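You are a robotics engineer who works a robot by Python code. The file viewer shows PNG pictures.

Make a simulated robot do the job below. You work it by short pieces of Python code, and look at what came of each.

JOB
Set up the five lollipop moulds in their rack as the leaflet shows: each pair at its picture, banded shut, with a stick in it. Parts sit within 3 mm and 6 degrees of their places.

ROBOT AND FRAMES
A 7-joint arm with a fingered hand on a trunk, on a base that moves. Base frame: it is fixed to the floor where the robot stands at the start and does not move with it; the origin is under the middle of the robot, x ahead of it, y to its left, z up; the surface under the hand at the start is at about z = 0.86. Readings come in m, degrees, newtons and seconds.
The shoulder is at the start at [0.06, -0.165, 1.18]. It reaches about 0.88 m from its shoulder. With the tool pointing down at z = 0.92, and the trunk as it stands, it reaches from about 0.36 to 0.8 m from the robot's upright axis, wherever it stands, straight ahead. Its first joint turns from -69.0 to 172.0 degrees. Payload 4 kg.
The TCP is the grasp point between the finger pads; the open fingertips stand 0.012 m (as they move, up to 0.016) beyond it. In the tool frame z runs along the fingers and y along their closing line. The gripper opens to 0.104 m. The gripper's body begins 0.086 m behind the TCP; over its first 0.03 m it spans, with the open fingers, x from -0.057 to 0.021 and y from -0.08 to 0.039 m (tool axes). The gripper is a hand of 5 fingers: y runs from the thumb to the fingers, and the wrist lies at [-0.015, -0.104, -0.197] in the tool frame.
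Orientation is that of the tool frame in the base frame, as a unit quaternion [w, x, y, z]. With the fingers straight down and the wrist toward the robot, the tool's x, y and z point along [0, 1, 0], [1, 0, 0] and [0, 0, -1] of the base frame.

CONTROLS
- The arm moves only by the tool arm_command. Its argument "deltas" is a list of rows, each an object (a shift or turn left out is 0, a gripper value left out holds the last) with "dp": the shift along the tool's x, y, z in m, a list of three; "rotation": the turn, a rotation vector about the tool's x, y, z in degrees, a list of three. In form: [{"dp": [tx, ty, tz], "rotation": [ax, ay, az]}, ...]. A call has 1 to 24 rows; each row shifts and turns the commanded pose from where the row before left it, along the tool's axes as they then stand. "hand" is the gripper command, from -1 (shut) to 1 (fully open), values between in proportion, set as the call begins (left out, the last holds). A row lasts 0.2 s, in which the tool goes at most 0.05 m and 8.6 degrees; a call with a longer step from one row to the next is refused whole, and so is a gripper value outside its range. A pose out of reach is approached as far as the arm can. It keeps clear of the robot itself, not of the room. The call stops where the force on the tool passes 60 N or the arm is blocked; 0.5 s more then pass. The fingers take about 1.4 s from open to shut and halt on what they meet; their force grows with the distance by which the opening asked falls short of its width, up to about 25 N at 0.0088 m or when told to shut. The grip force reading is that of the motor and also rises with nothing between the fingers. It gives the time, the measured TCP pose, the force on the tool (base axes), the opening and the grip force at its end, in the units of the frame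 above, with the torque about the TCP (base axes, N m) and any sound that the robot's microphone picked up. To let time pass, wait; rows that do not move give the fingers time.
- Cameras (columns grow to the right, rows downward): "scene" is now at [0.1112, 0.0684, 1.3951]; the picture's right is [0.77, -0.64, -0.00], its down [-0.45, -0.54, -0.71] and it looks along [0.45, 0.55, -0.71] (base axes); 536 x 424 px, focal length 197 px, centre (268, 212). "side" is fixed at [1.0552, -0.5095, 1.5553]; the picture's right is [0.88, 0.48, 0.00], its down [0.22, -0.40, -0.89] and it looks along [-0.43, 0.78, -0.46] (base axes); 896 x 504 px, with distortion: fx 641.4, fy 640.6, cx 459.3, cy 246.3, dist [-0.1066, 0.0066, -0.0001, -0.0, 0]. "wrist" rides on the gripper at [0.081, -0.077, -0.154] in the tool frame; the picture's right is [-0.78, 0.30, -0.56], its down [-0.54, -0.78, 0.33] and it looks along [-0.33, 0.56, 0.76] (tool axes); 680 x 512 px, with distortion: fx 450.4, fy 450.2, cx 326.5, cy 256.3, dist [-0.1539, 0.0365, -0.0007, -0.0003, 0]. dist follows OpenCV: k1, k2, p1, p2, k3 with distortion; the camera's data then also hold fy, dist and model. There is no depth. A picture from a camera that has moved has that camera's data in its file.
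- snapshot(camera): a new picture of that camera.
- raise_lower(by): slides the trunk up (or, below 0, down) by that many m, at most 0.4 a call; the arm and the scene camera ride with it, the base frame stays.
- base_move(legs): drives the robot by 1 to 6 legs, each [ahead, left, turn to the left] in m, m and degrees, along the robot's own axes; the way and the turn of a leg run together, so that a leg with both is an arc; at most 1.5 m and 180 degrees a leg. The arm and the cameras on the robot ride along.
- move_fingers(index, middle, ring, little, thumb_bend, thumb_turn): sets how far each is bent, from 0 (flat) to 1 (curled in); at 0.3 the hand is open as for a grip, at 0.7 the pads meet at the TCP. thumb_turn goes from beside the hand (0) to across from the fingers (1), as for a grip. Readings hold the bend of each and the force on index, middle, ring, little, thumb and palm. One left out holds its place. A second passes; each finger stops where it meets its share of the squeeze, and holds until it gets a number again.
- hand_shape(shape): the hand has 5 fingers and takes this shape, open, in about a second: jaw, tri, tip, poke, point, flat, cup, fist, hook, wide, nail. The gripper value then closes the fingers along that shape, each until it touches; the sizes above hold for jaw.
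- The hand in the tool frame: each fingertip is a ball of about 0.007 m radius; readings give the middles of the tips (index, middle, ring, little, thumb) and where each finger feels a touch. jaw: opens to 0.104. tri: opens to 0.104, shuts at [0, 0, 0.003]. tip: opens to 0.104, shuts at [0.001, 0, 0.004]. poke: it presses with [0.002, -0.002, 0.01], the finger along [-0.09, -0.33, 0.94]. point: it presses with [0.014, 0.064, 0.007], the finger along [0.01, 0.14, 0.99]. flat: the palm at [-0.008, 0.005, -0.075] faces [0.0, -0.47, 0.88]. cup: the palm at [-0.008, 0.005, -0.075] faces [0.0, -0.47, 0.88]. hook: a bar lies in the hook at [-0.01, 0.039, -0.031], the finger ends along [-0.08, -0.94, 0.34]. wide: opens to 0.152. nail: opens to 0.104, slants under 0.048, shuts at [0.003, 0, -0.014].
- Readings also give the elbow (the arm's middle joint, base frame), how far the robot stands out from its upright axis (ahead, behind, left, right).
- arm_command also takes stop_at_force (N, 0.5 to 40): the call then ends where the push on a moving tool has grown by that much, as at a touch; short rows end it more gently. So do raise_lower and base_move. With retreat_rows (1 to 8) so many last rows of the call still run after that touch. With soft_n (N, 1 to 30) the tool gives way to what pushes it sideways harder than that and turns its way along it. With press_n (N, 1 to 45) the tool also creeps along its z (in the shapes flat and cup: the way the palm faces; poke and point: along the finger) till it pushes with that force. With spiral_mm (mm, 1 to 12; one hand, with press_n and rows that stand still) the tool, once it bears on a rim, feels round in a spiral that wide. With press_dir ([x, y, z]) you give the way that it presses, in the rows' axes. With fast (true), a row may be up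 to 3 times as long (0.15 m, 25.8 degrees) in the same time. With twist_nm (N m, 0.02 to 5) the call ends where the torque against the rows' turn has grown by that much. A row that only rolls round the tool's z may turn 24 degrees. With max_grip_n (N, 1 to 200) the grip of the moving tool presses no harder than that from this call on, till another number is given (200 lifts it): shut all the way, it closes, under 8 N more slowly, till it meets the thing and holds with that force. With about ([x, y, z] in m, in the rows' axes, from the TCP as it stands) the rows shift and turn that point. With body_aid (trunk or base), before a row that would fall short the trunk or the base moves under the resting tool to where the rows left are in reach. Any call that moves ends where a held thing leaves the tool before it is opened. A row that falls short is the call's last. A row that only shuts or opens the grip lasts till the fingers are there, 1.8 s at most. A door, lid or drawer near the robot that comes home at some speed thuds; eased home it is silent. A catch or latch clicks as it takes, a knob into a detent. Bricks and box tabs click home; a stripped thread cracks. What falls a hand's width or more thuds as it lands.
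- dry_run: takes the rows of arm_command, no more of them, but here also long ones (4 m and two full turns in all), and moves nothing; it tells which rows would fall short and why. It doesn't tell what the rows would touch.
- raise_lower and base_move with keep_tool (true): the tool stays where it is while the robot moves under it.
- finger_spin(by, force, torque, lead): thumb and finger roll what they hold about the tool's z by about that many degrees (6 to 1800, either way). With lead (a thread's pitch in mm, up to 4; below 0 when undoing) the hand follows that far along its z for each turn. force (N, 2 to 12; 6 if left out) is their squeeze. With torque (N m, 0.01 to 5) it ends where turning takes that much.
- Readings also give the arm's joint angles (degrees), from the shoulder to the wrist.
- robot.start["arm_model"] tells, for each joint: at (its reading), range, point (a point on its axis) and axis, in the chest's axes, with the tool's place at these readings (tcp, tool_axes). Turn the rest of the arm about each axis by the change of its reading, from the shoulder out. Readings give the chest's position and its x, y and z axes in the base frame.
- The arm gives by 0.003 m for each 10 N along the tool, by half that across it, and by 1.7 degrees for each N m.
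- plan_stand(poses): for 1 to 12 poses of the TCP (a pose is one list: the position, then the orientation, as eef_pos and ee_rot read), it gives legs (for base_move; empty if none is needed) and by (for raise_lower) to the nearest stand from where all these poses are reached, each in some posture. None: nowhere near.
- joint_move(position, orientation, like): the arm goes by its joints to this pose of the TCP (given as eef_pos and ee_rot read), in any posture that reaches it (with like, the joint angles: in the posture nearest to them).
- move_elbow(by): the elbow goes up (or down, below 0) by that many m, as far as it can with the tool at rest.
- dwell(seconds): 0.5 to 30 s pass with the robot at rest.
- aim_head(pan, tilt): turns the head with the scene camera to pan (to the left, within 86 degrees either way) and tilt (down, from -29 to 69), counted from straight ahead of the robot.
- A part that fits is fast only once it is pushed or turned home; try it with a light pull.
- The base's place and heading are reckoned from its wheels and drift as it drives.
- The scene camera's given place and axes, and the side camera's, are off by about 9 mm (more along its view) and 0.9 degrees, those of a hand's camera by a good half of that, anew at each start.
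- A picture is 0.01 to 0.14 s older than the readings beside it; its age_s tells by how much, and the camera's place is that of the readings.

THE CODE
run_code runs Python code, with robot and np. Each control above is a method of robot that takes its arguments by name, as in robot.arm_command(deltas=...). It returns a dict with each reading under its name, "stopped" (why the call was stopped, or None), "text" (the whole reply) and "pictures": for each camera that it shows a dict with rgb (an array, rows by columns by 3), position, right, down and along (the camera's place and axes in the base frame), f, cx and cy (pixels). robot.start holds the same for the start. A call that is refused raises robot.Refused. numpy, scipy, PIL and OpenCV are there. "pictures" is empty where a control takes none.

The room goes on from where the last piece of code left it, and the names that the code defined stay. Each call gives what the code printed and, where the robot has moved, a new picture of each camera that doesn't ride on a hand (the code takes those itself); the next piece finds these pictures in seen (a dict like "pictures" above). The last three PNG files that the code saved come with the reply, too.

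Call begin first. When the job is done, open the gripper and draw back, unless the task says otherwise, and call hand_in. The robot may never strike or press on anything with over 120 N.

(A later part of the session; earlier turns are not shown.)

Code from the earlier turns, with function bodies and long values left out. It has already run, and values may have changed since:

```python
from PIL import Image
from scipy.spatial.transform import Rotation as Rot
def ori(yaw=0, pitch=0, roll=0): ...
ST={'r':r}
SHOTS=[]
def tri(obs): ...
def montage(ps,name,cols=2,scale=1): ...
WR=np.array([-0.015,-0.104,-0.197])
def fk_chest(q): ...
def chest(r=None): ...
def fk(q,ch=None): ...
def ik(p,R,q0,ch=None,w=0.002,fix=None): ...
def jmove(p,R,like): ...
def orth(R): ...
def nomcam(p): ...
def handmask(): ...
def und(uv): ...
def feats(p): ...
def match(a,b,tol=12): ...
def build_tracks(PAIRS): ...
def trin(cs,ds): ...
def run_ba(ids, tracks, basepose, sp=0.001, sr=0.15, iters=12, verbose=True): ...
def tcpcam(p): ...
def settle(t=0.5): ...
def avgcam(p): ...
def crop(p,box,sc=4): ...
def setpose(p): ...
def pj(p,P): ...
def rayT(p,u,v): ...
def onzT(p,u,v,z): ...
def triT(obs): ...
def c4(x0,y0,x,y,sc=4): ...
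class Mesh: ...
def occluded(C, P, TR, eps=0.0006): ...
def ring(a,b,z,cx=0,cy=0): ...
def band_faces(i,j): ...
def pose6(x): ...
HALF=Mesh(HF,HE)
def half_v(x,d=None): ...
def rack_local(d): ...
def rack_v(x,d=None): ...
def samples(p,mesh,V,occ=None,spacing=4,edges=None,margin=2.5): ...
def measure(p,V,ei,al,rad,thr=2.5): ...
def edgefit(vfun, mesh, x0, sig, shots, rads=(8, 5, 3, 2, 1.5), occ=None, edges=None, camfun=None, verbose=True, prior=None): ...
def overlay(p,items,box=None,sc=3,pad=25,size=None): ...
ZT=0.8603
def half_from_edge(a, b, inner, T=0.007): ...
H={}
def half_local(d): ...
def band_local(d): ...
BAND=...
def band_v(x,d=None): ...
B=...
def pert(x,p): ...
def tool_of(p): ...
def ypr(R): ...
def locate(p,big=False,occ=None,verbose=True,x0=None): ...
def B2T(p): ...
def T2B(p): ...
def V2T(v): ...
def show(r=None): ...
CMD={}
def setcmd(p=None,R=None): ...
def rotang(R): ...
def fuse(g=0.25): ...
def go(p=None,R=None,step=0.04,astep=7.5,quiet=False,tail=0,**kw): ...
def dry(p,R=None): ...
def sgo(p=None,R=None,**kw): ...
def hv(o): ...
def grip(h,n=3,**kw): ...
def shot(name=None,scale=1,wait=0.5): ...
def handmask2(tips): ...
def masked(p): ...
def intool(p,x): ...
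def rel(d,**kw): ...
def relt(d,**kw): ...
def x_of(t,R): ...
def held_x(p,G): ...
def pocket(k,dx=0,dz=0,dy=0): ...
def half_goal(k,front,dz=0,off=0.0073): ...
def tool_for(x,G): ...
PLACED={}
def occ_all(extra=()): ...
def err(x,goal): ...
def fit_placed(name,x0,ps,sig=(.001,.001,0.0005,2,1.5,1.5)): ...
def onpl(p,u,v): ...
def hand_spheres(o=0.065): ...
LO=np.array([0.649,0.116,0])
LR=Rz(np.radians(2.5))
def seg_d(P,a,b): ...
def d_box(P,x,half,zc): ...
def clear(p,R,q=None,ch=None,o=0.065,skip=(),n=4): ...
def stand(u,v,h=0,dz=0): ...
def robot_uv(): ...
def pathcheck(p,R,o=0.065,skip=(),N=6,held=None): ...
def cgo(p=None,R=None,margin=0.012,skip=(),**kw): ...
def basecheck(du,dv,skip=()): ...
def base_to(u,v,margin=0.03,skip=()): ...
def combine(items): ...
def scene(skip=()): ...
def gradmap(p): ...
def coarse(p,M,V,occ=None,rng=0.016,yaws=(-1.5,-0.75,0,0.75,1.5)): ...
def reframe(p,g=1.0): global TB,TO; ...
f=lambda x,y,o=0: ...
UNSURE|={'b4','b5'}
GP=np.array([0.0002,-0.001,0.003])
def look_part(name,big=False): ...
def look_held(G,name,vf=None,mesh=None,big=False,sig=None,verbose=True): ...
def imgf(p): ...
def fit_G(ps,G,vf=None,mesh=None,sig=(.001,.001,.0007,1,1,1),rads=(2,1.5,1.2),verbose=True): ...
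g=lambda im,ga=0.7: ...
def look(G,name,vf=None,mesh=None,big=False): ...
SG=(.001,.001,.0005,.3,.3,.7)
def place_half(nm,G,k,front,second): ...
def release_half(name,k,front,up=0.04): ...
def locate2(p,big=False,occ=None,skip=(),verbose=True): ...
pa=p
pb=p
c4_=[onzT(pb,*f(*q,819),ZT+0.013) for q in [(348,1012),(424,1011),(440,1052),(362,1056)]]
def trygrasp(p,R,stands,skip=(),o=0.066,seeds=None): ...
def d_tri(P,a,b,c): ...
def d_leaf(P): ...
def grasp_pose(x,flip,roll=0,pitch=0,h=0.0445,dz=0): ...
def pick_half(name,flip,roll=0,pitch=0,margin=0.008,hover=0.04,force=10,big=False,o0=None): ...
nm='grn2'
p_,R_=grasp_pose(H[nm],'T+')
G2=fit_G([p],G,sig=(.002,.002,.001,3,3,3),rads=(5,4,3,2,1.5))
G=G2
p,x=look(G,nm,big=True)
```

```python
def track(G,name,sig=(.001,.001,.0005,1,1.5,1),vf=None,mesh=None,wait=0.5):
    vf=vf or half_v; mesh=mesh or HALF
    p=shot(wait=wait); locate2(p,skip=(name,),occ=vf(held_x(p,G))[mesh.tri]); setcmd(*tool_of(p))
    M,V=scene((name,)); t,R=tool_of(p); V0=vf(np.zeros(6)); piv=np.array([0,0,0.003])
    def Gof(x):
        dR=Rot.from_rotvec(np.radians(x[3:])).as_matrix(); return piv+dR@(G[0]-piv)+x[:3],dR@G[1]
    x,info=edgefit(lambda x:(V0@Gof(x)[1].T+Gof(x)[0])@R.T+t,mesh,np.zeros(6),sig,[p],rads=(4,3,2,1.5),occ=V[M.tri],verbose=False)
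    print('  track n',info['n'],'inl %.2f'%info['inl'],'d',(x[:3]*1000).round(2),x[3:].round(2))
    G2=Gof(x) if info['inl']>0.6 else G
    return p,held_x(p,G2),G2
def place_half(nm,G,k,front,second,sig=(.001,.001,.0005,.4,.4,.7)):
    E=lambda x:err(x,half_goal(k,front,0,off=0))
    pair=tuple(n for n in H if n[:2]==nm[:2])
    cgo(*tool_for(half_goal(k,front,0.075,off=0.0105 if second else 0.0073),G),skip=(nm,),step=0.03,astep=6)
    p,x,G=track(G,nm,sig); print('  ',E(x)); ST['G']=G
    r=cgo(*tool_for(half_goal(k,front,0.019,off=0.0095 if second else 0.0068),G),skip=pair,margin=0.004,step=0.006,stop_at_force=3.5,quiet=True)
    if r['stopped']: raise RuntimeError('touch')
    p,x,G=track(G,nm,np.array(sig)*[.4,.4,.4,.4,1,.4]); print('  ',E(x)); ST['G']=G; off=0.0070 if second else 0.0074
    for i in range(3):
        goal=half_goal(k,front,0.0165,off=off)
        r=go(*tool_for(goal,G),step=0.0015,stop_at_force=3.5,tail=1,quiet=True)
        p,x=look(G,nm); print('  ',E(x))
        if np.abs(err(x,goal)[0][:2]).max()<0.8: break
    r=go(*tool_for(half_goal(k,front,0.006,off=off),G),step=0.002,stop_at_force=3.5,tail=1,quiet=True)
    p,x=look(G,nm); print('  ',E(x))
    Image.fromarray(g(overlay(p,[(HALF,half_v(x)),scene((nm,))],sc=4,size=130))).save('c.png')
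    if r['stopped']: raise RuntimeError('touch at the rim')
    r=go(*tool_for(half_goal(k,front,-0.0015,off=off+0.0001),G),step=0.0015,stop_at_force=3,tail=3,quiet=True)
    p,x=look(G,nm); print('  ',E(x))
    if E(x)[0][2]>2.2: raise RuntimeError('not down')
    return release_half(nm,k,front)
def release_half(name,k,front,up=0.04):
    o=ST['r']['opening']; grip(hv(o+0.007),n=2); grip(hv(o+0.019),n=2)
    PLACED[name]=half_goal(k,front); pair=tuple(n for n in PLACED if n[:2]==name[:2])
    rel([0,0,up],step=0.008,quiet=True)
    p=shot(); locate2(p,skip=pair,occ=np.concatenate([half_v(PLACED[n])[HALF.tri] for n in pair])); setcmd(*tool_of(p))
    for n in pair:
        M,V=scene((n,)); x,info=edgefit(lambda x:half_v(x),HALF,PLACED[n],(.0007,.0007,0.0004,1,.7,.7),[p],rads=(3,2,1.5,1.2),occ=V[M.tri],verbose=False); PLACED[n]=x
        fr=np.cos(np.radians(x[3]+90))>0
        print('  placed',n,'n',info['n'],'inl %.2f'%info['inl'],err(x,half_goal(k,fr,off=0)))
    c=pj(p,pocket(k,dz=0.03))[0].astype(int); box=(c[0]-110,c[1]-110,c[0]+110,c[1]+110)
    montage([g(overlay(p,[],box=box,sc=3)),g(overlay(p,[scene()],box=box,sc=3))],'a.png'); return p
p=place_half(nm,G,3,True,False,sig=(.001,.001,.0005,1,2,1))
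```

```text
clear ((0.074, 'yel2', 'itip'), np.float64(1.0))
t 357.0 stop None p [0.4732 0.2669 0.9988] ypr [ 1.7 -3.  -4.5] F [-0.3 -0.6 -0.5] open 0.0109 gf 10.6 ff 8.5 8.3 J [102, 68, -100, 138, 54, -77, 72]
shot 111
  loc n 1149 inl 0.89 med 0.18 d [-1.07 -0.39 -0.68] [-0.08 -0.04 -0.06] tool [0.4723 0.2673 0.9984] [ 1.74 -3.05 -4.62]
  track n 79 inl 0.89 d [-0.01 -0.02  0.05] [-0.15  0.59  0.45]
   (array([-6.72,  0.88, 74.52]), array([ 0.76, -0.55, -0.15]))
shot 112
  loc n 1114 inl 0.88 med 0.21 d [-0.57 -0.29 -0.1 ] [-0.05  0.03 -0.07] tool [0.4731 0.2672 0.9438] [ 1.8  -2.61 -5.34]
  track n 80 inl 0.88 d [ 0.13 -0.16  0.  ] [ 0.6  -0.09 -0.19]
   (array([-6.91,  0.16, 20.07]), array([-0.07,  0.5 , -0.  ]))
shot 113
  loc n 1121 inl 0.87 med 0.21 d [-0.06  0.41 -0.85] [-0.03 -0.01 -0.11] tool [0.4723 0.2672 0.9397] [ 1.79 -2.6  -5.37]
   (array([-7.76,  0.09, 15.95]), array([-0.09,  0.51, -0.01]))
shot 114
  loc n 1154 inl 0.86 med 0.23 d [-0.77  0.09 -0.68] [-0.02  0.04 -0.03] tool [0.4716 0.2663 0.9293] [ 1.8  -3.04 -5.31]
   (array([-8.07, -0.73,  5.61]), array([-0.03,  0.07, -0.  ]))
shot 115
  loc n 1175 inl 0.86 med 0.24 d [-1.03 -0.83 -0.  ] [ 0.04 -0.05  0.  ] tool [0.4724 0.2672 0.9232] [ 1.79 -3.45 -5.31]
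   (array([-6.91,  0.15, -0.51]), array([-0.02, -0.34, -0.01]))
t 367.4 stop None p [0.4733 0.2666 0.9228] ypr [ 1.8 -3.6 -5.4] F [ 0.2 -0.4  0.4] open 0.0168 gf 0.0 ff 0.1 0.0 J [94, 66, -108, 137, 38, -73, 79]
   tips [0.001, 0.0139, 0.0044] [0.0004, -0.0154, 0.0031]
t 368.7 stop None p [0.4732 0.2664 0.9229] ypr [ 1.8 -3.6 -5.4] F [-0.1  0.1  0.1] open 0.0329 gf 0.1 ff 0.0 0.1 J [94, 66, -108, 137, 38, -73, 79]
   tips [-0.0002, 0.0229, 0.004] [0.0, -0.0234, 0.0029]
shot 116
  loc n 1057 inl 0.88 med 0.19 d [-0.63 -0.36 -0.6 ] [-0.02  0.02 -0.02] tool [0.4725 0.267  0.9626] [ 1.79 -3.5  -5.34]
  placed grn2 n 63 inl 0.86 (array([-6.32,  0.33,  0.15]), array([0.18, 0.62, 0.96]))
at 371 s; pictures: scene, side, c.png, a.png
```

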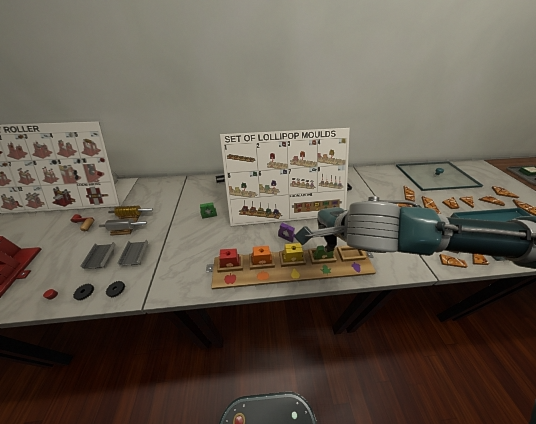

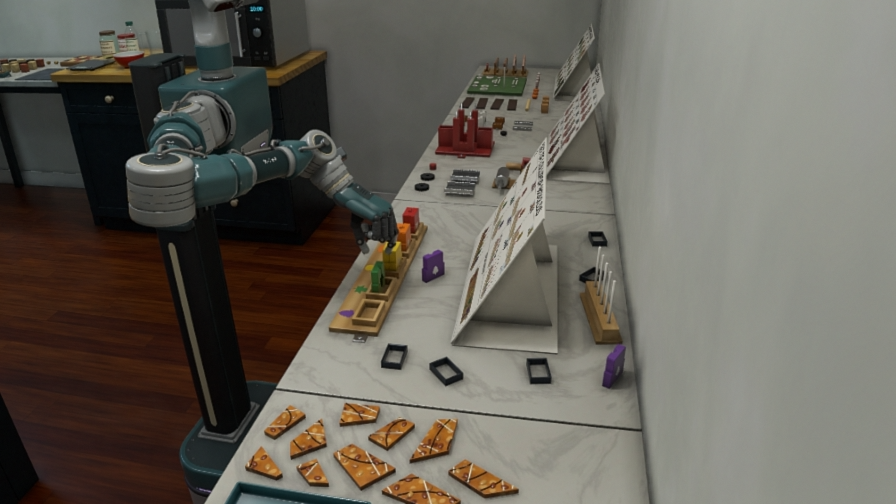

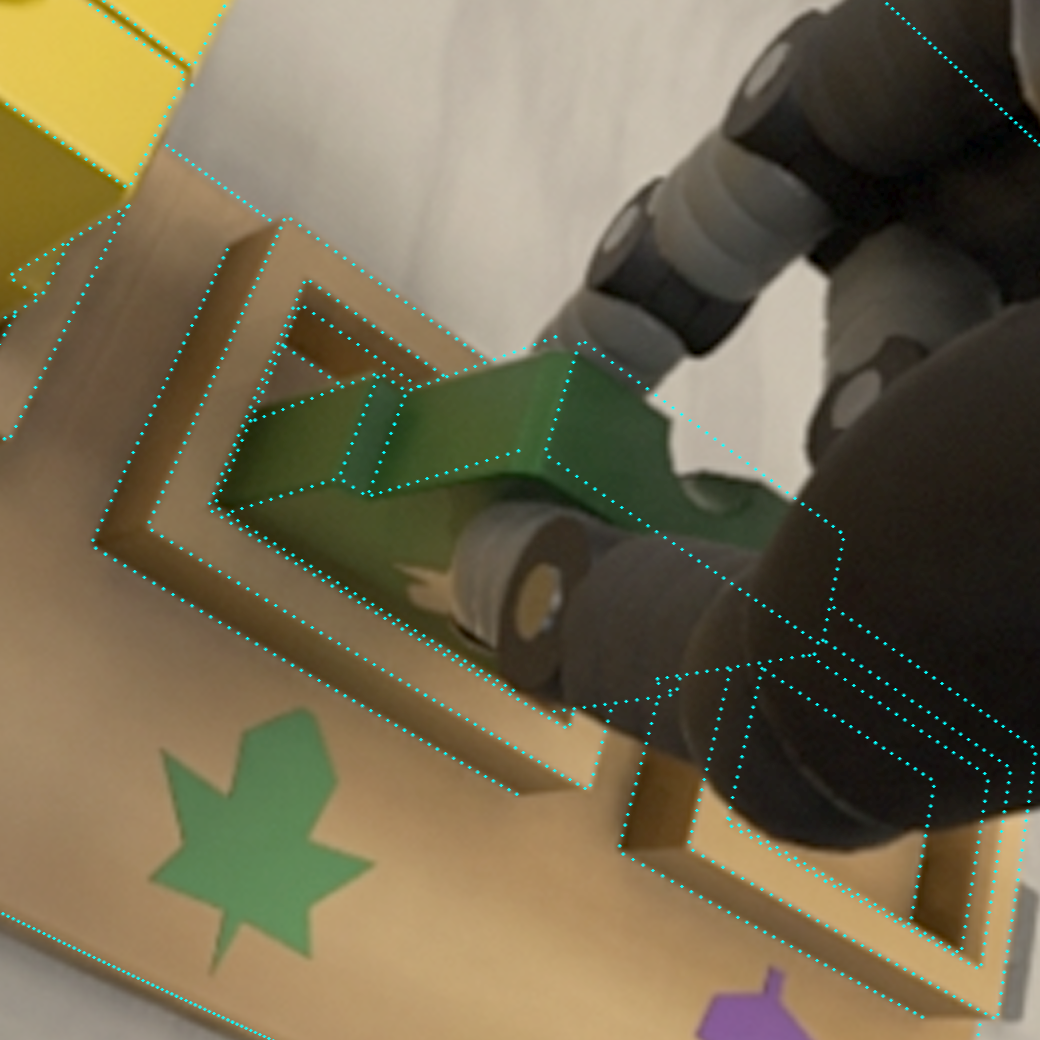

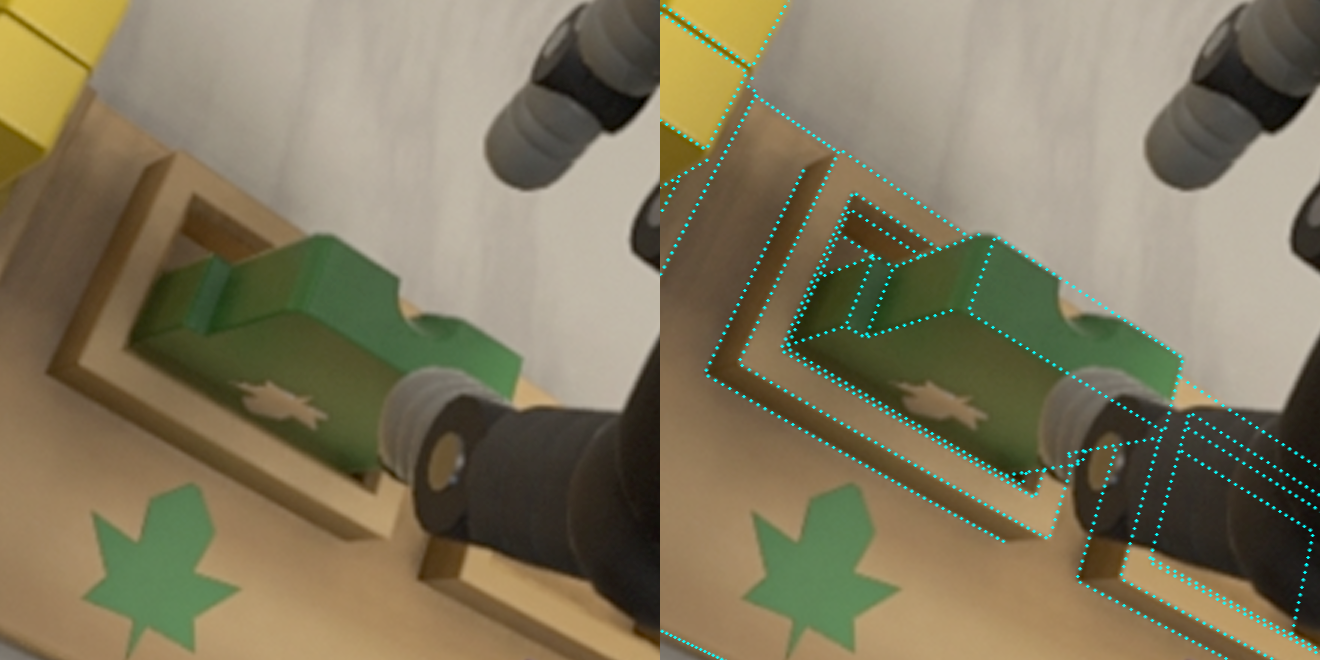

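```python
r=cgo([0.475,0.27,1.03],margin=0.005)
r=cgo([0.54,0.45,1.03],ori(70,roll=-15))
nm='grn1'
p_,R_=grasp_pose(H[nm],False,-25)
r=cgo([0.66,0.62,1.0],R_)
G=pick_half(nm,False,roll=-25)
r=cgo([0.67,0.62,1.02],skip=(nm,),step=0.02)
```

```text
clear ((0.045, 'grn2', 'ttip'), np.float64(0.33))
t 371.7 stop None p [0.4763 0.271  1.0302] ypr [ 1.8 -3.6 -5.4] F [-0.2 -0.5  1.3] open 0.0329 gf 0.0 ff 0.0 0.1 J [108, 66, -100, 137, 60, -80, 71]
  clear ((0.087, 'yel1', 'ttip'), np.float64(0.29))
t 374.1 stop None p [0.5397 0.4518 1.0294] ypr [ 70.1  -0.1 -14.9] F [ 0.2  0.7 -0.3] open 0.0329 gf 0.1 ff 0.0 0.0 J [104, 41, -98, 113, 84, -50, 2]
  clear ((0.054, 'leaf', 'ttip'), np.float64(0.88))
t 375.7 stop None p [0.6591 0.6223 0.9994] ypr [100.2   0.3 -24.8] F [ 0.3  1.2 -0.4] open 0.0329 gf 0.1 ff 0.1 0.0 J [89, 9, -89, 68, 100, -49, -55]
t 376.8 stop None p [0.6587 0.622  0.9996] ypr [100.3  -0.1 -25. ] F [0.1 0.1 0.1] open 0.0632 gf 0.0 ff 0.0 0.0 J [89, 9, -89, 68, 100, -48, -55]
   tips [-0.0002, 0.0397, 0.0037] [-0.0004, -0.0409, 0.0026]
  clear ((0.022, 'leaf', 'tmcp'), np.float64(1.0))
t 377.9 stop None p [0.6894 0.6165 0.9463] ypr [100.3  -0.2 -24.9] F [-0.4 -0.7 -0.7] open 0.0632 gf 0.1 ff 0.0 0.0 J [83, 6, -87, 58, 101, -48, -65]
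shot 117
  loc n 81 inl 1.00 med 0.09 d [ 0.14 -0.95 -0.01] [-0.01 -0.    0.05] tool [0.6894 0.6159 0.9462] [100.36  -0.13 -24.93]
  part grn1 n 136 inl 0.90 [   0.6924    0.6129    0.8603 -259.2412] d [ 0.7 -1.3]
  clear ((0.012, 'leaf', 'tbase'), np.float64(1.0))
t 380.4 stop None p [0.6907 0.6151 0.909 ] ypr [100.9   0.4 -24.8] F [-0.  -0.3  0.5] open 0.0632 gf 0.1 ff 0.0 0.0 J [79, 5, -86, 54, 100, -47, -69]
shot 118
  loc n 108 inl 0.99 med 0.09 d [-0.76 -2.   -0.07] [-0.   -0.    0.03] tool [0.6903 0.6127 0.9096] [100.78   0.33 -24.69]
  part grn1 n 157 inl 0.73 [   0.692     0.6132    0.8603 -258.1698] d [-0.4  0.3]
  residual [ 0.44  1.25 -1.97]
t 382.6 stop None p [0.6923 0.6145 0.9068] ypr [101.8  -0.1 -25.3] F [-0.1  0.1  0.2] open 0.0524 gf 0.0 ff 0.0 0.2 J [78, 5, -86, 54, 101, -47, -71]
   tips [-0.0003, 0.0348, 0.0043] [0.0, -0.0337, 0.0037]
t 384.5 stop None p [0.6923 0.6144 0.9068] ypr [101.8  -0.2 -25.2] F [-0.  -0.1 -0.1] open 0.0406 gf 10.2 ff 9.8 9.7 J [78, 5, -86, 54, 101, -47, -71]
   tips [0.0002, 0.0264, 0.0042] [0.0006, -0.0283, 0.0036]
shot 119
  G fit n 126 inl 0.93 G [19.65 -0.41 42.07] d [ 0.64  0.59 -1.26] [ 0.6  -0.63  0.74]
  G fit n 124 inl 0.91 G [19.49 -0.1  42.66] d [ 0.49  0.9  -0.67] [ 0.4  -0.29  0.55]
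  clear ((0.036, 'leaf', 'tmcp'), np.float64(0.33))
t 387.7 stop None p [0.6709 0.6204 1.0193] ypr [101.8  -0.1 -25.3] F [-0.3  1.4 -1. ] open 0.0399 gf 10.3 ff 9.7 9.7 J [88, 8, -82, 64, 99, -54, -59]
at 388 s; pictures: scene, side, a.png
```

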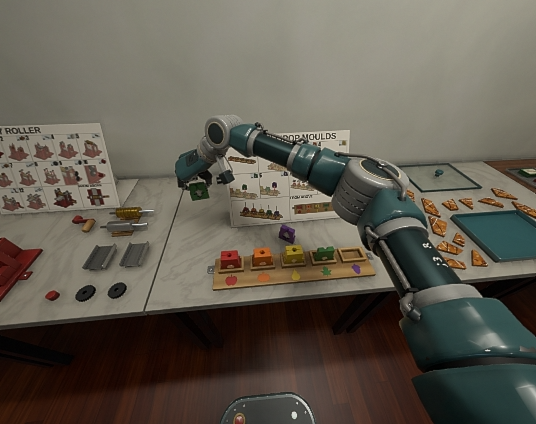

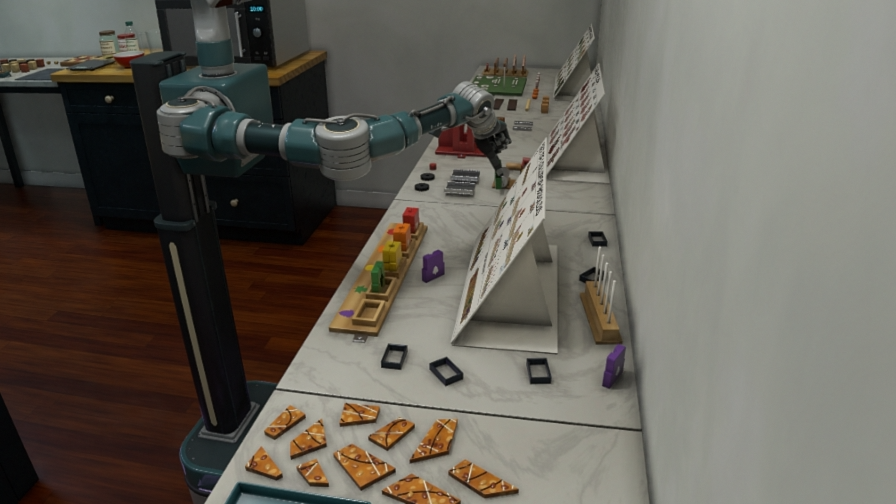

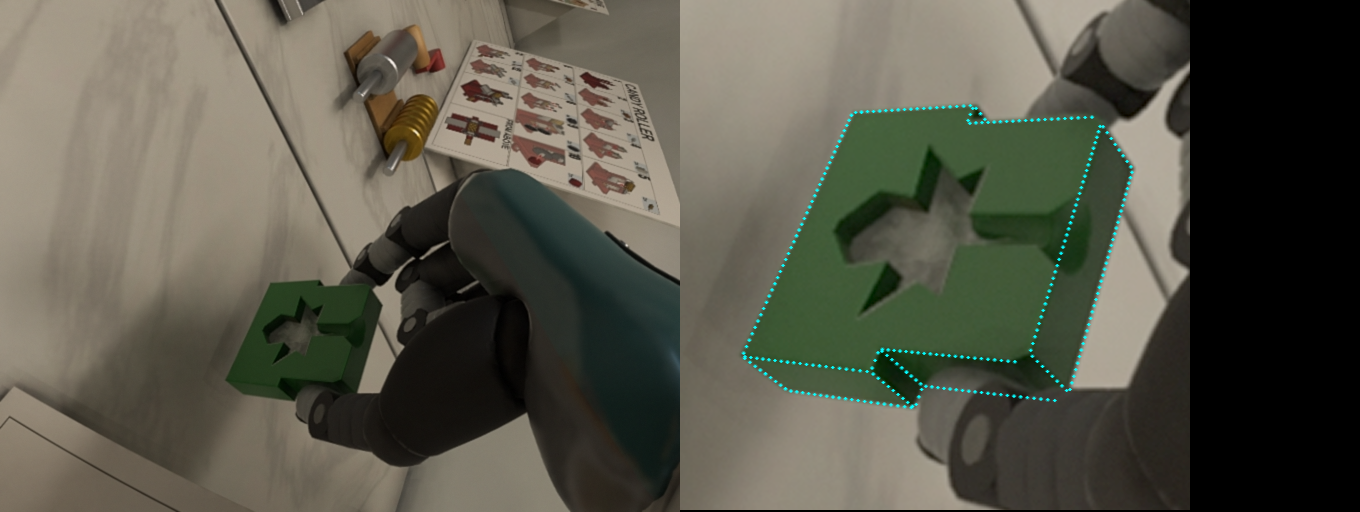

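```python
r=cgo([0.54,0.50,1.03],skip=(nm,),step=0.03)
r=cgo([0.49,0.27,1.02],ori(91,roll=-25),skip=(nm,),step=0.03)
p=place_half(nm,G,3,False,True)
```

```text
clear ((0.056, 'leaf', 'ttip'), np.float64(0.17))
t 389.3 stop None p [0.5407 0.5011 1.0269] ypr [101.8  -0.1 -25.3] F [-0.1 -0.1 -0.6] open 0.0399 gf 10.0 ff 9.7 9.7 J [87, 37, -83, 108, 90, -52, -40]
  clear ((0.079, 'grn2', 'ttip'), np.float64(1.0))
t 391.3 stop None p [0.4904 0.2714 1.0159] ypr [ 91.2  -0.3 -25.2] F [ 0.   0.4 -0.9] open 0.0399 gf 10.0 ff 9.6 9.6 J [78, 76, -75, 122, 104, -52, -59]
  clear ((0.053, 'grn2', 'itip'), np.float64(1.0))
t 392.0 stop None p [0.4919 0.2547 0.9904] ypr [ 91.5  -0.5 -24.7] F [ 0.4  0.9 -0.1] open 0.0399 gf 9.9 ff 9.7 9.6 J [74, 78, -74, 120, 106, -51, -64]
shot 120
  loc n 1279 inl 0.89 med 0.23 d [-0.99 -0.5  -0.69] [ 0.15  0.1  -0.11] tool [0.491  0.2553 0.9896] [ 91.44  -0.56 -24.65]
  track n 120 inl 0.79 d [ 0.1  -0.16 -0.18] [ 0.22 -0.22  0.28]
   (array([10.35,  0.37, 70.57]), array([ 0.35, -0.16, -0.43]))
shot 121
  loc n 1198 inl 0.88 med 0.25 d [ 0.14 -0.39 -0.08] [ 0.06  0.03 -0.04] tool [0.4904 0.2561 0.9389] [ 91.45  -0.09 -24.46]
  track n 80 inl 0.80 d [0.12 0.04 0.02] [ 0.06  0.14 -0.16]
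   (array([ 9.41,  0.71, 19.83]), array([-0.24,  0.16, -0.29]))
shot 122
  loc n 1135 inl 0.86 med 0.26 d [-0.41 -0.32 -0.16] [ 0.09  0.08 -0.1 ] tool [0.4882 0.2545 0.9355] [ 91.98  -0.12 -24.94]
   (array([ 7.5 , -0.78, 16.41]), array([-0.2 , -0.31,  0.23]))
shot 123
  loc n 1071 inl 0.84 med 0.27 d [-0.15 -0.69  0.05] [ 0.06  0.05 -0.11] tool [0.4874 0.2552 0.9247] [ 92.    -0.51 -24.65]
   (array([6.55, 0.28, 5.62]), array([ 0.18, -0.02,  0.25]))
shot 124
  loc n 1062 inl 0.85 med 0.26 d [-0.44  0.39 -0.36] [ 0.03  0.07 -0.13] tool [0.4877 0.2552 0.9182] [ 91.49  -0.56 -24.61]
   (array([ 6.77,  0.32, -0.87]), array([ 0.23,  0.02, -0.26]))
t 402.6 stop None p [0.4884 0.2546 0.9179] ypr [ 91.7  -0.5 -24.5] F [0.1 0.2 0.6] open 0.0462 gf 0.1 ff 0.0 0.0 J [66, 77, -78, 119, 101, -42, -69]
   tips [0.0003, 0.0303, 0.0035] [0.0003, -0.0313, 0.003]
t 403.6 stop None p [0.4885 0.2547 0.918 ] ypr [ 91.7  -0.5 -24.6] F [-0.1  0.1  0. ] open 0.0574 gf 0.1 ff 0.0 0.0 J [66, 77, -78, 119, 101, -42, -69]
   tips [0.0, 0.0363, 0.004] [-0.0002, -0.0372, 0.0039]
shot 125
  loc n 1182 inl 0.91 med 0.22 d [-0.47  0.12  0.05] [ 0.05  0.04 -0.23] tool [0.488  0.2561 0.9578] [ 91.51  -0.59 -24.61]
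  placed grn2 n 103 inl 0.91 (array([-6.68,  0.36,  0.27]), array([ 0.36,  0.15, -0.14]))
  placed grn1 n 78 inl 0.90 (array([ 6.97,  0.1 , -0.15]), array([0.14, 0.32, 0.02]))
at 406 s; pictures: scene, side, c.png, a.png
```

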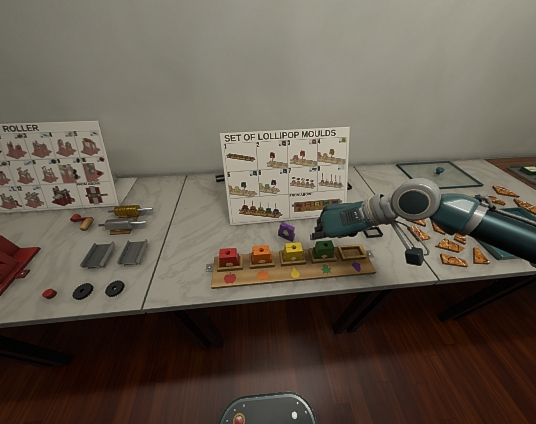

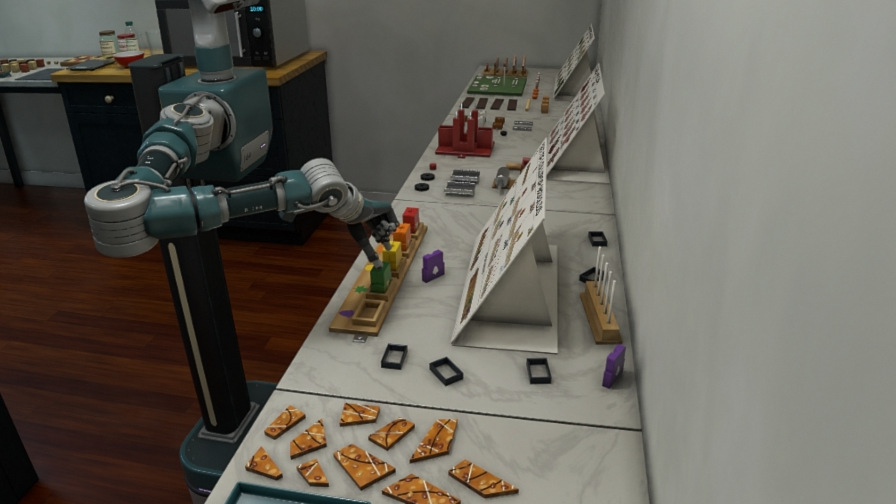

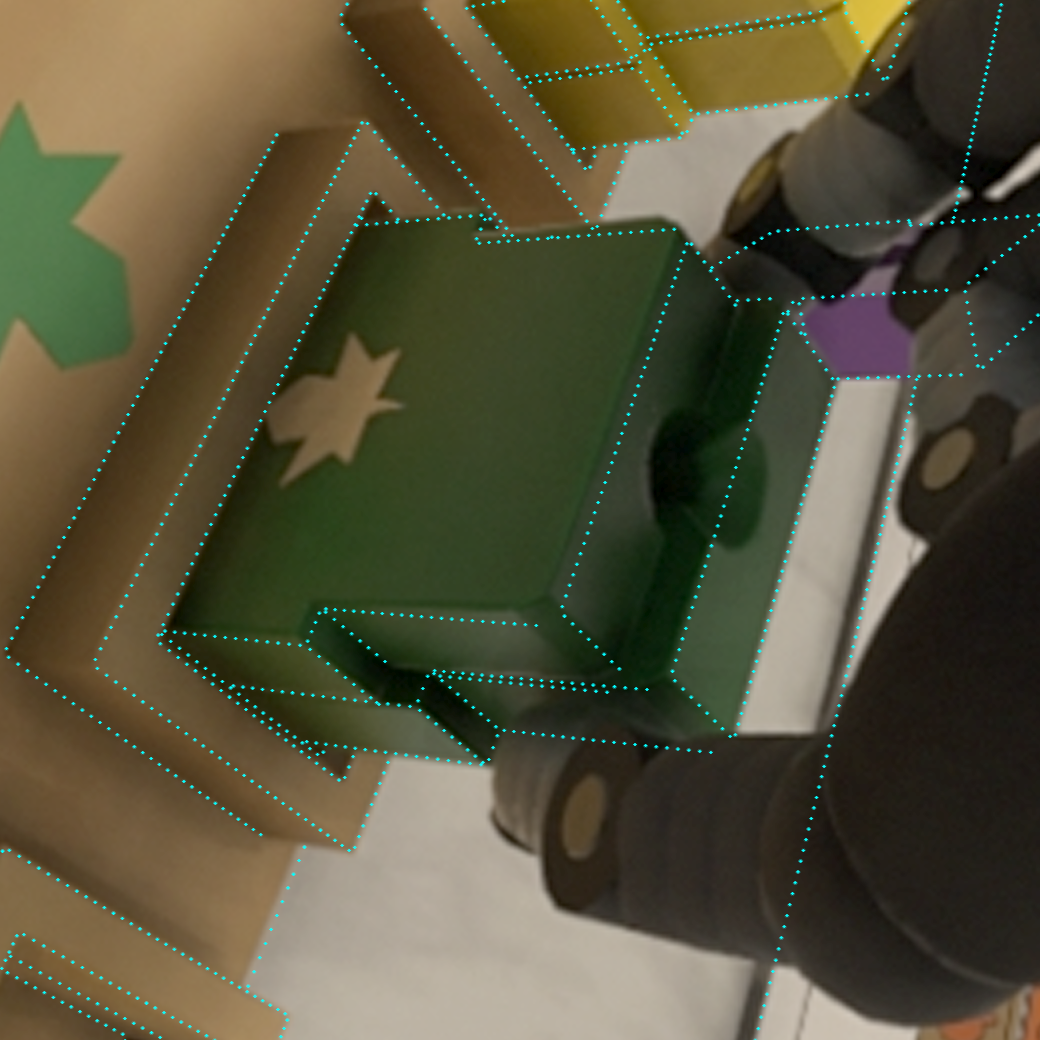

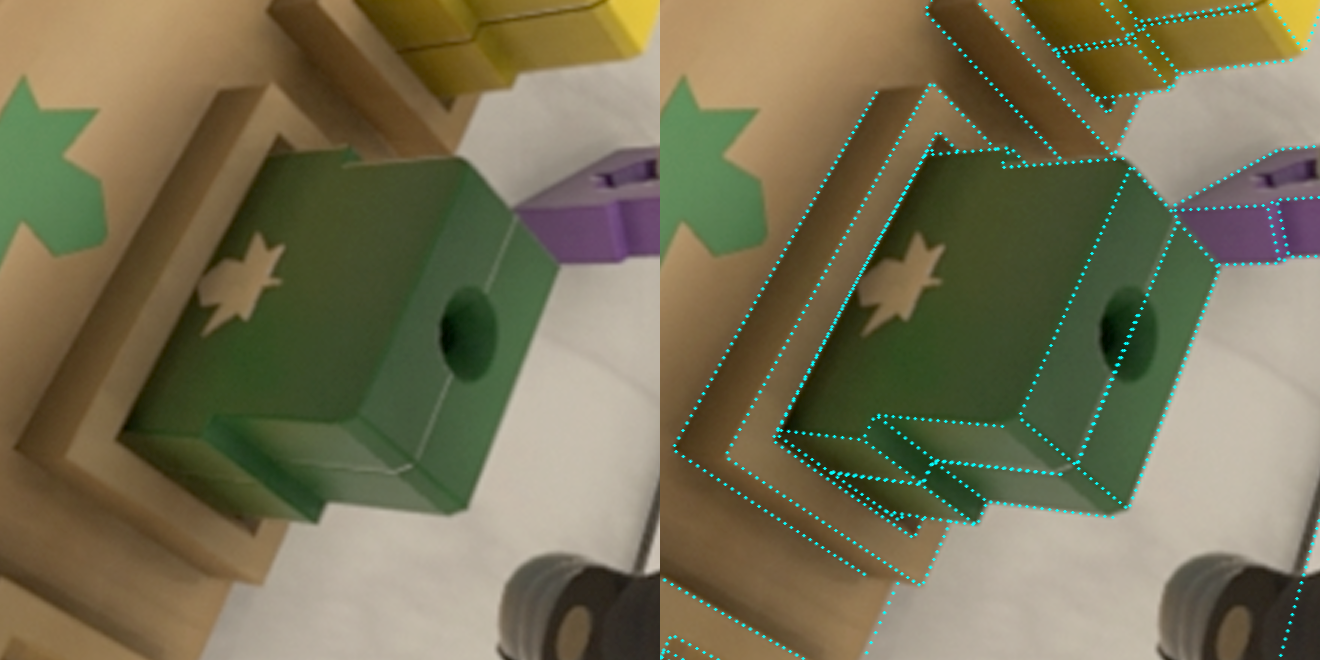

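```python
nm='pur2'
for roll in (-25,-35,-45,-50):
  for o in (0.06,):
    p_,R_=grasp_pose(H[nm],False,roll)
    print(roll,(p_+R_@WR).round(2),clear(p_,R_,o=o,skip=(nm,),n=4),trygrasp(p_,R_,[(0.25,0.33),(0.25,0.33,0,0.1)],skip=(nm,),o=o))
p_,R_=np.array([0.489,0.165,0.92]),ori(91,roll=-45); print(trygrasp(p_,R_,[(0.0,0.45),(0.0,0.35),(0.0,0.35,0,0.1)]))
p_,R_=np.array([0.475,0.165,0.92]),ori(-89); print(trygrasp(p_,R_,[(0.0,0.45),(0.05,0.45)]))
```

```text
-25 [0.83 0.01 1.09] [(-0.011, 'wall', 'cpip'), (0.028, 'leaf', 'cam'), (0.036, 'table', 'itip'), (0.047, 'holder', 'ipip')] [([(-0.011, 'wall', 'cpip'), (0.028, 'leaf', 'cam')], (0.25, 0.33), array([ 75.,  53., -81.,  76.,  94., -42., -55.])), ([(-0.011, 'wall', 'cpip'), (0.028, 'leaf', 'cam')], (0.25, 0.33), array([ 84.,  53., -97.,  76., 103., -36., -57.]))]
-35 [0.8  0.02 1.08] [(-0.001, 'wall', 'cpip'), (0.021, 'leaf', 'cam'), (0.036, 'table', 'itip'), (0.041, 'holder', 'ipip')] [([(-0.001, 'wall', 'cpip'), (0.021, 'leaf', 'cam')], (0.25, 0.33), array([ 79.,  56., -91.,  84.,  82., -30., -46.])), ([(-0.001, 'wall', 'cpip'), (0.021, 'leaf', 'cam')], (0.25, 0.33), array([  90.,   55., -109.,   84.,   88.,  -23.,  -44.]))]
-45 [0.77 0.04 1.06] [(0.009, 'wall', 'cpip'), (0.019, 'leaf', 'cam'), (0.035, 'holder', 'ipip'), (0.036, 'table', 'itip')] [([(0.009, 'wall', 'cpip'), (0.019, 'leaf', 'cam')], (0.25, 0.33), array([ 81.,  58., -99.,  90.,  56., -21., -24.])), ([(0.009, 'wall', 'cpip'), (0.019, 'leaf', 'cam')], (0.25, 0.33), array([  90.,   57., -111.,   90.,   52.,  -17.,  -15.]))]
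-50 [0.76 0.04 1.05] [(0.009, 'wall', 'itip'), (0.018, 'leaf', 'wrist'), (0.032, 'holder', 'ipip'), (0.036, 'table', 'itip')] [([(0.009, 'wall', 'itip'), (0.018, 'leaf', 'wrist')], (0.25, 0.33), array([ 76.,  59., -94.,  92.,  40., -21., -15.])), ([(0.009, 'wall', 'itip'), (0.018, 'leaf', 'wrist')], (0.25, 0.33), array([  82.,   59., -103.,   92.,   36.,  -19.,   -7.]))]
[([(0.008, 'grn1', 'idip'), (0.008, 'grn2', 'idip')], (0.0, 0.45), array([  85.,   90., -105.,  114.,  128.,  -25., -116.])), ([(0.008, 'grn1', 'idip'), (0.008, 'grn2', 'idip')], (0.0, 0.45), array([ 102.,   90., -123.,  114.,  128.,  -25., -116.]))]
[([(0.013, 'grn2', 'tip2'), (0.014, 'grn1', 'tip2')], (0.0, 0.45), array([ 100.,   54., -114.,  112.,   70., -104.,  147.])), ([(0.013, 'grn2', 'tip2'), (0.014, 'grn1', 'tip2')], (0.0, 0.45), array([ 116.,   46., -136.,  112.,   78.,  -91.,  151.]))]
at 406 s; pictures: none, as the robot has not moved
```

```python
r=cgo([0.49,0.25,1.03],margin=0.005)
p_,R_=grasp_pose(H[nm],False,-43)
r=cgo([0.56,0.10,1.04],ori(75,roll=-30))
r=base_to(0.26,0.33)
p=shot(); locate2(p,big=True); reframe(p)
r=cgo([0.89,0.04,1.0],R_)
p,x=look_part(nm)
Image.fromarray(overlay(p,[scene()],box=(0,0,680,512),sc=2)).save('a.png')
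```

```text
clear ((0.041, 'grn1', 'itip'), np.float64(0.33))
t 406.6 stop None p [0.4897 0.25   1.0307] ypr [ 91.7  -0.5 -24.6] F [ 0.3  0.1 -0.1] open 0.0575 gf 0.1 ff 0.0 0.0 J [78, 78, -69, 120, 109, -58, -62]
  clear ((0.091, 'grn1', 'itip'), np.float64(0.17))
t 408.3 stop None p [0.5609 0.1006 1.04  ] ypr [ 75.1   0.  -30. ] F [ 0.3  0.4 -1.2] open 0.0575 gf 0.0 ff 0.0 0.0 J [74, 83, -66, 102, 109, -57, -72]
  base clear (0.053, 'leaf', 'idip')
t 411.7 stop None p [ 0.8006 -0.0188  1.04  ] ypr [ 75.1   0.3 -30. ] F [ 0.  -0.   0.2] open 0.0575 gf 0.1 ff 0.1 0.0 J [74, 82, -66, 102, 109, -57, -72]
  robot [ 0.2624  0.3282 -0.1195]
shot 126
  loc n 284 inl 0.94 med 0.17 d [-2.23  1.37 -0.94] [ 0.07  0.09 -0.19] tool [ 0.798  -0.0174  1.0396] [ 74.98   0.11 -29.92]
  clear ((0.044, 'leaf', 'palm'), np.float64(1.0))
t 413.2 stop None p [0.8911 0.0398 0.9998] ypr [ 63.4   0.2 -43.2] F [-0.  -0.3  0. ] open 0.0575 gf 0.1 ff 0.0 0.1 J [70, 69, -70, 104, 70, -40, -40]
shot 127
  loc n 68 inl 0.81 med 0.18 d [ 0.18 -0.2  -0.01] [-0. -0.  0.] tool [0.8898 0.0409 1.0002] [ 63.45   0.04 -43.18]
  part pur2 n 104 inl 0.86 [ 0.9378  0.0706  0.8603 64.0738] d [1.3 0.3]
at 414 s; pictures: scene, side, a.png
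```

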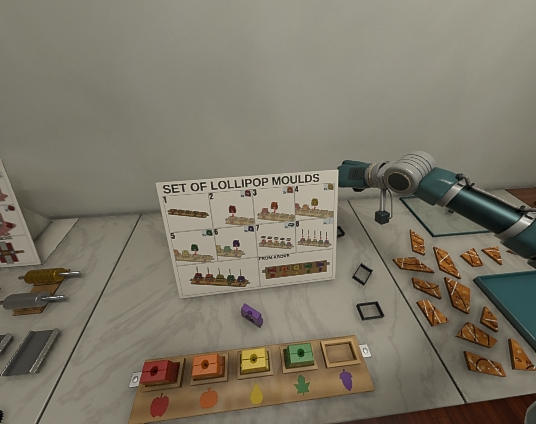

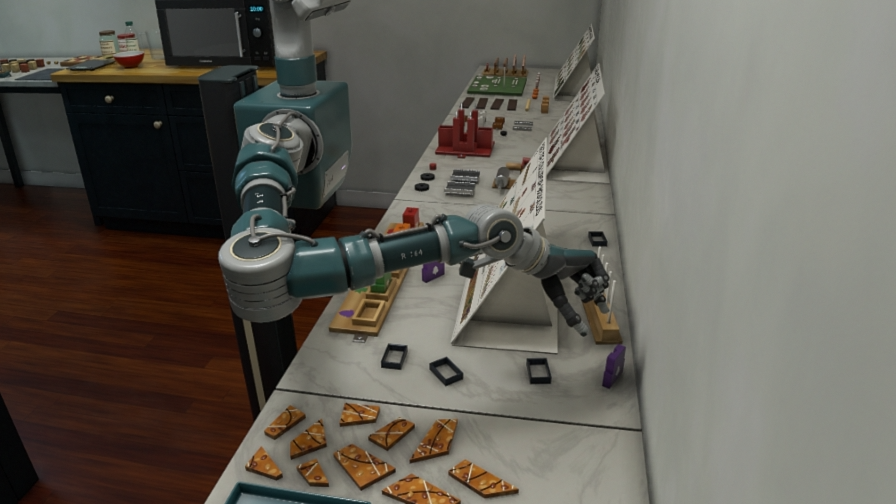

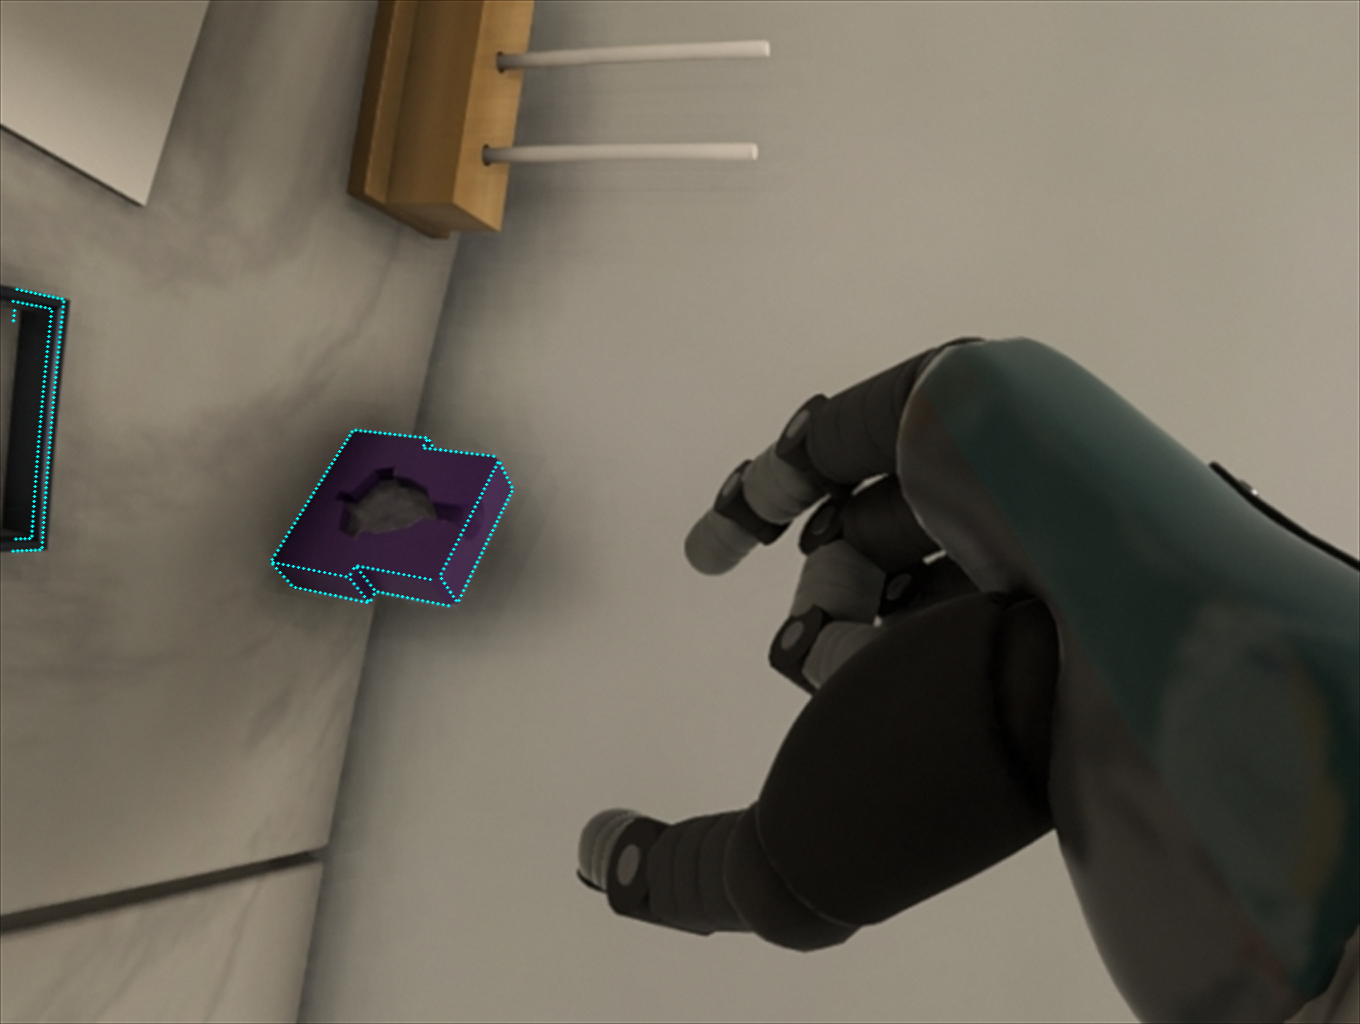

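```python
G=pick_half(nm,False,roll=-43,margin=0.004,o0=0.060)
```

```text
clear ((0.006, 'wall', 'cpip'), np.float64(1.0))
t 414.7 stop None p [0.9371 0.072  0.9461] ypr [ 64.   0. -43.] F [0. 0. 0.] open 0.0575 gf 0.0 ff 0.0 0.0 J [68, 59, -73, 94, 64, -35, -39]
shot 128
Traceback (most recent call last):
  File "code59", line 23, in pick_half
    p,x=look_part(name,big)
        ~~~~~~~~~^^^^^^^^^^
  File "code37", line 8, in look_part
    p=shot(); Vh=half_v(H[name]); locate2(p,big=big,skip=(name,),occ=Vh[HALF.tri])
                                  ~~~~~~~^^^^^^^^^^^^^^^^^^^^^^^^^^^^^^^^^^^^^^^^^
  File "code54", line 8, in locate2
    x,info=edgefit(lambda x:V,M,x0,sig,[p],rads=(3,2,1.5,1.2,1.2),camfun=pert,occ=occ,verbose=False,prior=np.zeros(6))
           ~~~~~~~^^^^^^^^^^^^^^^^^^^^^^^^^^^^^^^^^^^^^^^^^^^^^^^^^^^^^^^^^^^^^^^^^^^^^^^^^^^^^^^^^^^^^^^^^^^^^^^^^^^^
  File "code17", line 101, in edgefit
    W=np.concatenate([d[5] for d in D]); z=(x[fr]-xp[fr])/sig[fr]
ValueError: need at least one array to concatenate
at 415 s; pictures: scene, side
```

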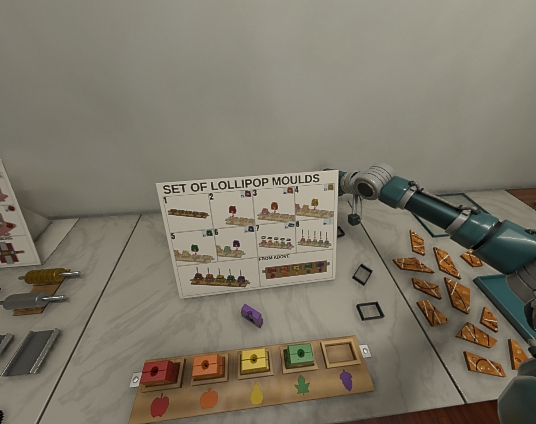

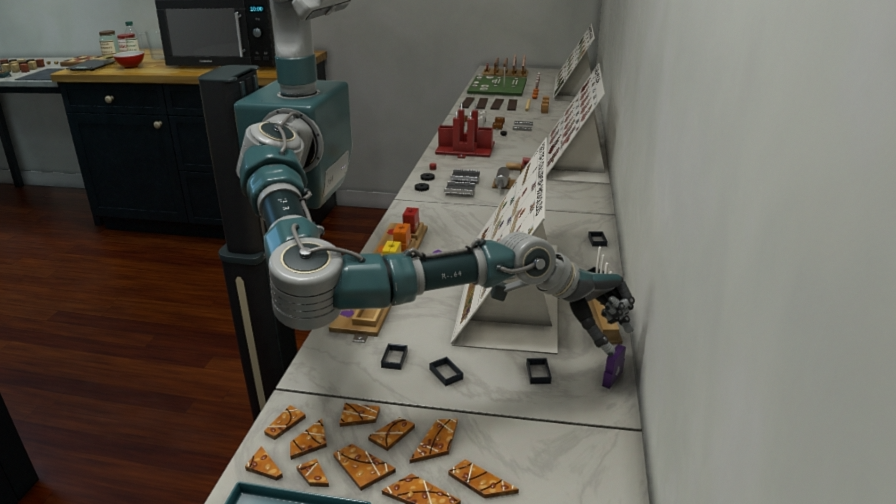

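```python
_loc3=locate2
def locate2(p,big=False,occ=None,skip=(),verbose=True):
    M,V=scene(skip)
    if len(samples(pert(np.zeros(6),p),M,V,occ)[1])<25:
        p['loc']=np.zeros(6); print('  no landmarks; tool',tool_of(p)[0].round(4)); return np.zeros(6),{}
    return _loc3(p,big,occ,skip,verbose)
G=pick_half(nm,False,roll=-43,margin=0.004,o0=0.060)
```

```text
clear ((0.006, 'wall', 'cpip'), np.float64(0.5))
t 415.4 stop None p [0.936  0.0711 0.9468] ypr [ 64.    0.  -43.2] F [-0.3 -0.  -0.1] open 0.0575 gf 0.0 ff 0.0 0.1 J [68, 59, -73, 93, 64, -35, -39]
shot 129
  no landmarks; tool [0.9366 0.0712 0.946 ]
  part pur2 n 149 inl 0.85 [ 0.9375  0.0694  0.8603 64.8577] d [-0.2 -1.2]
  clear ((0.006, 'wall', 'cpip'), np.float64(0.5))
t 418.1 stop None p [0.9377 0.0713 0.9084] ypr [ 65.    0.1 -42.8] F [-0.5  0.4  0.1] open 0.0575 gf 0.1 ff 0.0 0.0 J [64, 58, -74, 91, 63, -31, -41]
shot 130
  loc n 204 inl 0.83 med 0.21 d [-1.76  0.73 -0.5 ] [-0.   -0.02  0.05] tool [0.9356 0.0721 0.9084] [ 65.04  -0.01 -42.85]
  part pur2 n 162 inl 0.92 [ 0.936   0.0706  0.8603 64.9997] d [-1.5  1.2]
  residual [-0.88  0.24 -1.23]
t 420.7 stop None p [0.9351 0.0711 0.9073] ypr [ 65.    0.1 -42.8] F [-0.2 -0.1  0.2] open 0.0528 gf 0.0 ff 0.0 0.1 J [64, 58, -74, 91, 63, -30, -41]
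   tips [-0.0008, 0.033, 0.0044] [0.0001, -0.0343, 0.0029]
t 422.7 stop None p [0.9351 0.0712 0.9073] ypr [ 65.   -0.  -42.7] F [-0.1 -0.1 -0. ] open 0.0404 gf 10.1 ff 9.7 9.6 J [64, 58, -74, 91, 63, -30, -41]
   tips [0.0001, 0.0262, 0.0042] [0.0002, -0.0295, 0.0024]
shot 131
  G fit n 132 inl 0.93 G [30.43 -0.71 35.52] d [-0.11  0.29 -0.03] [0.28 0.78 0.01]
  G fit n 133 inl 0.95 G [30.34 -0.72 35.51] d [-0.21  0.28 -0.04] [ 0.15  0.25 -0.05]
at 424 s; pictures: scene, side, a.png
```

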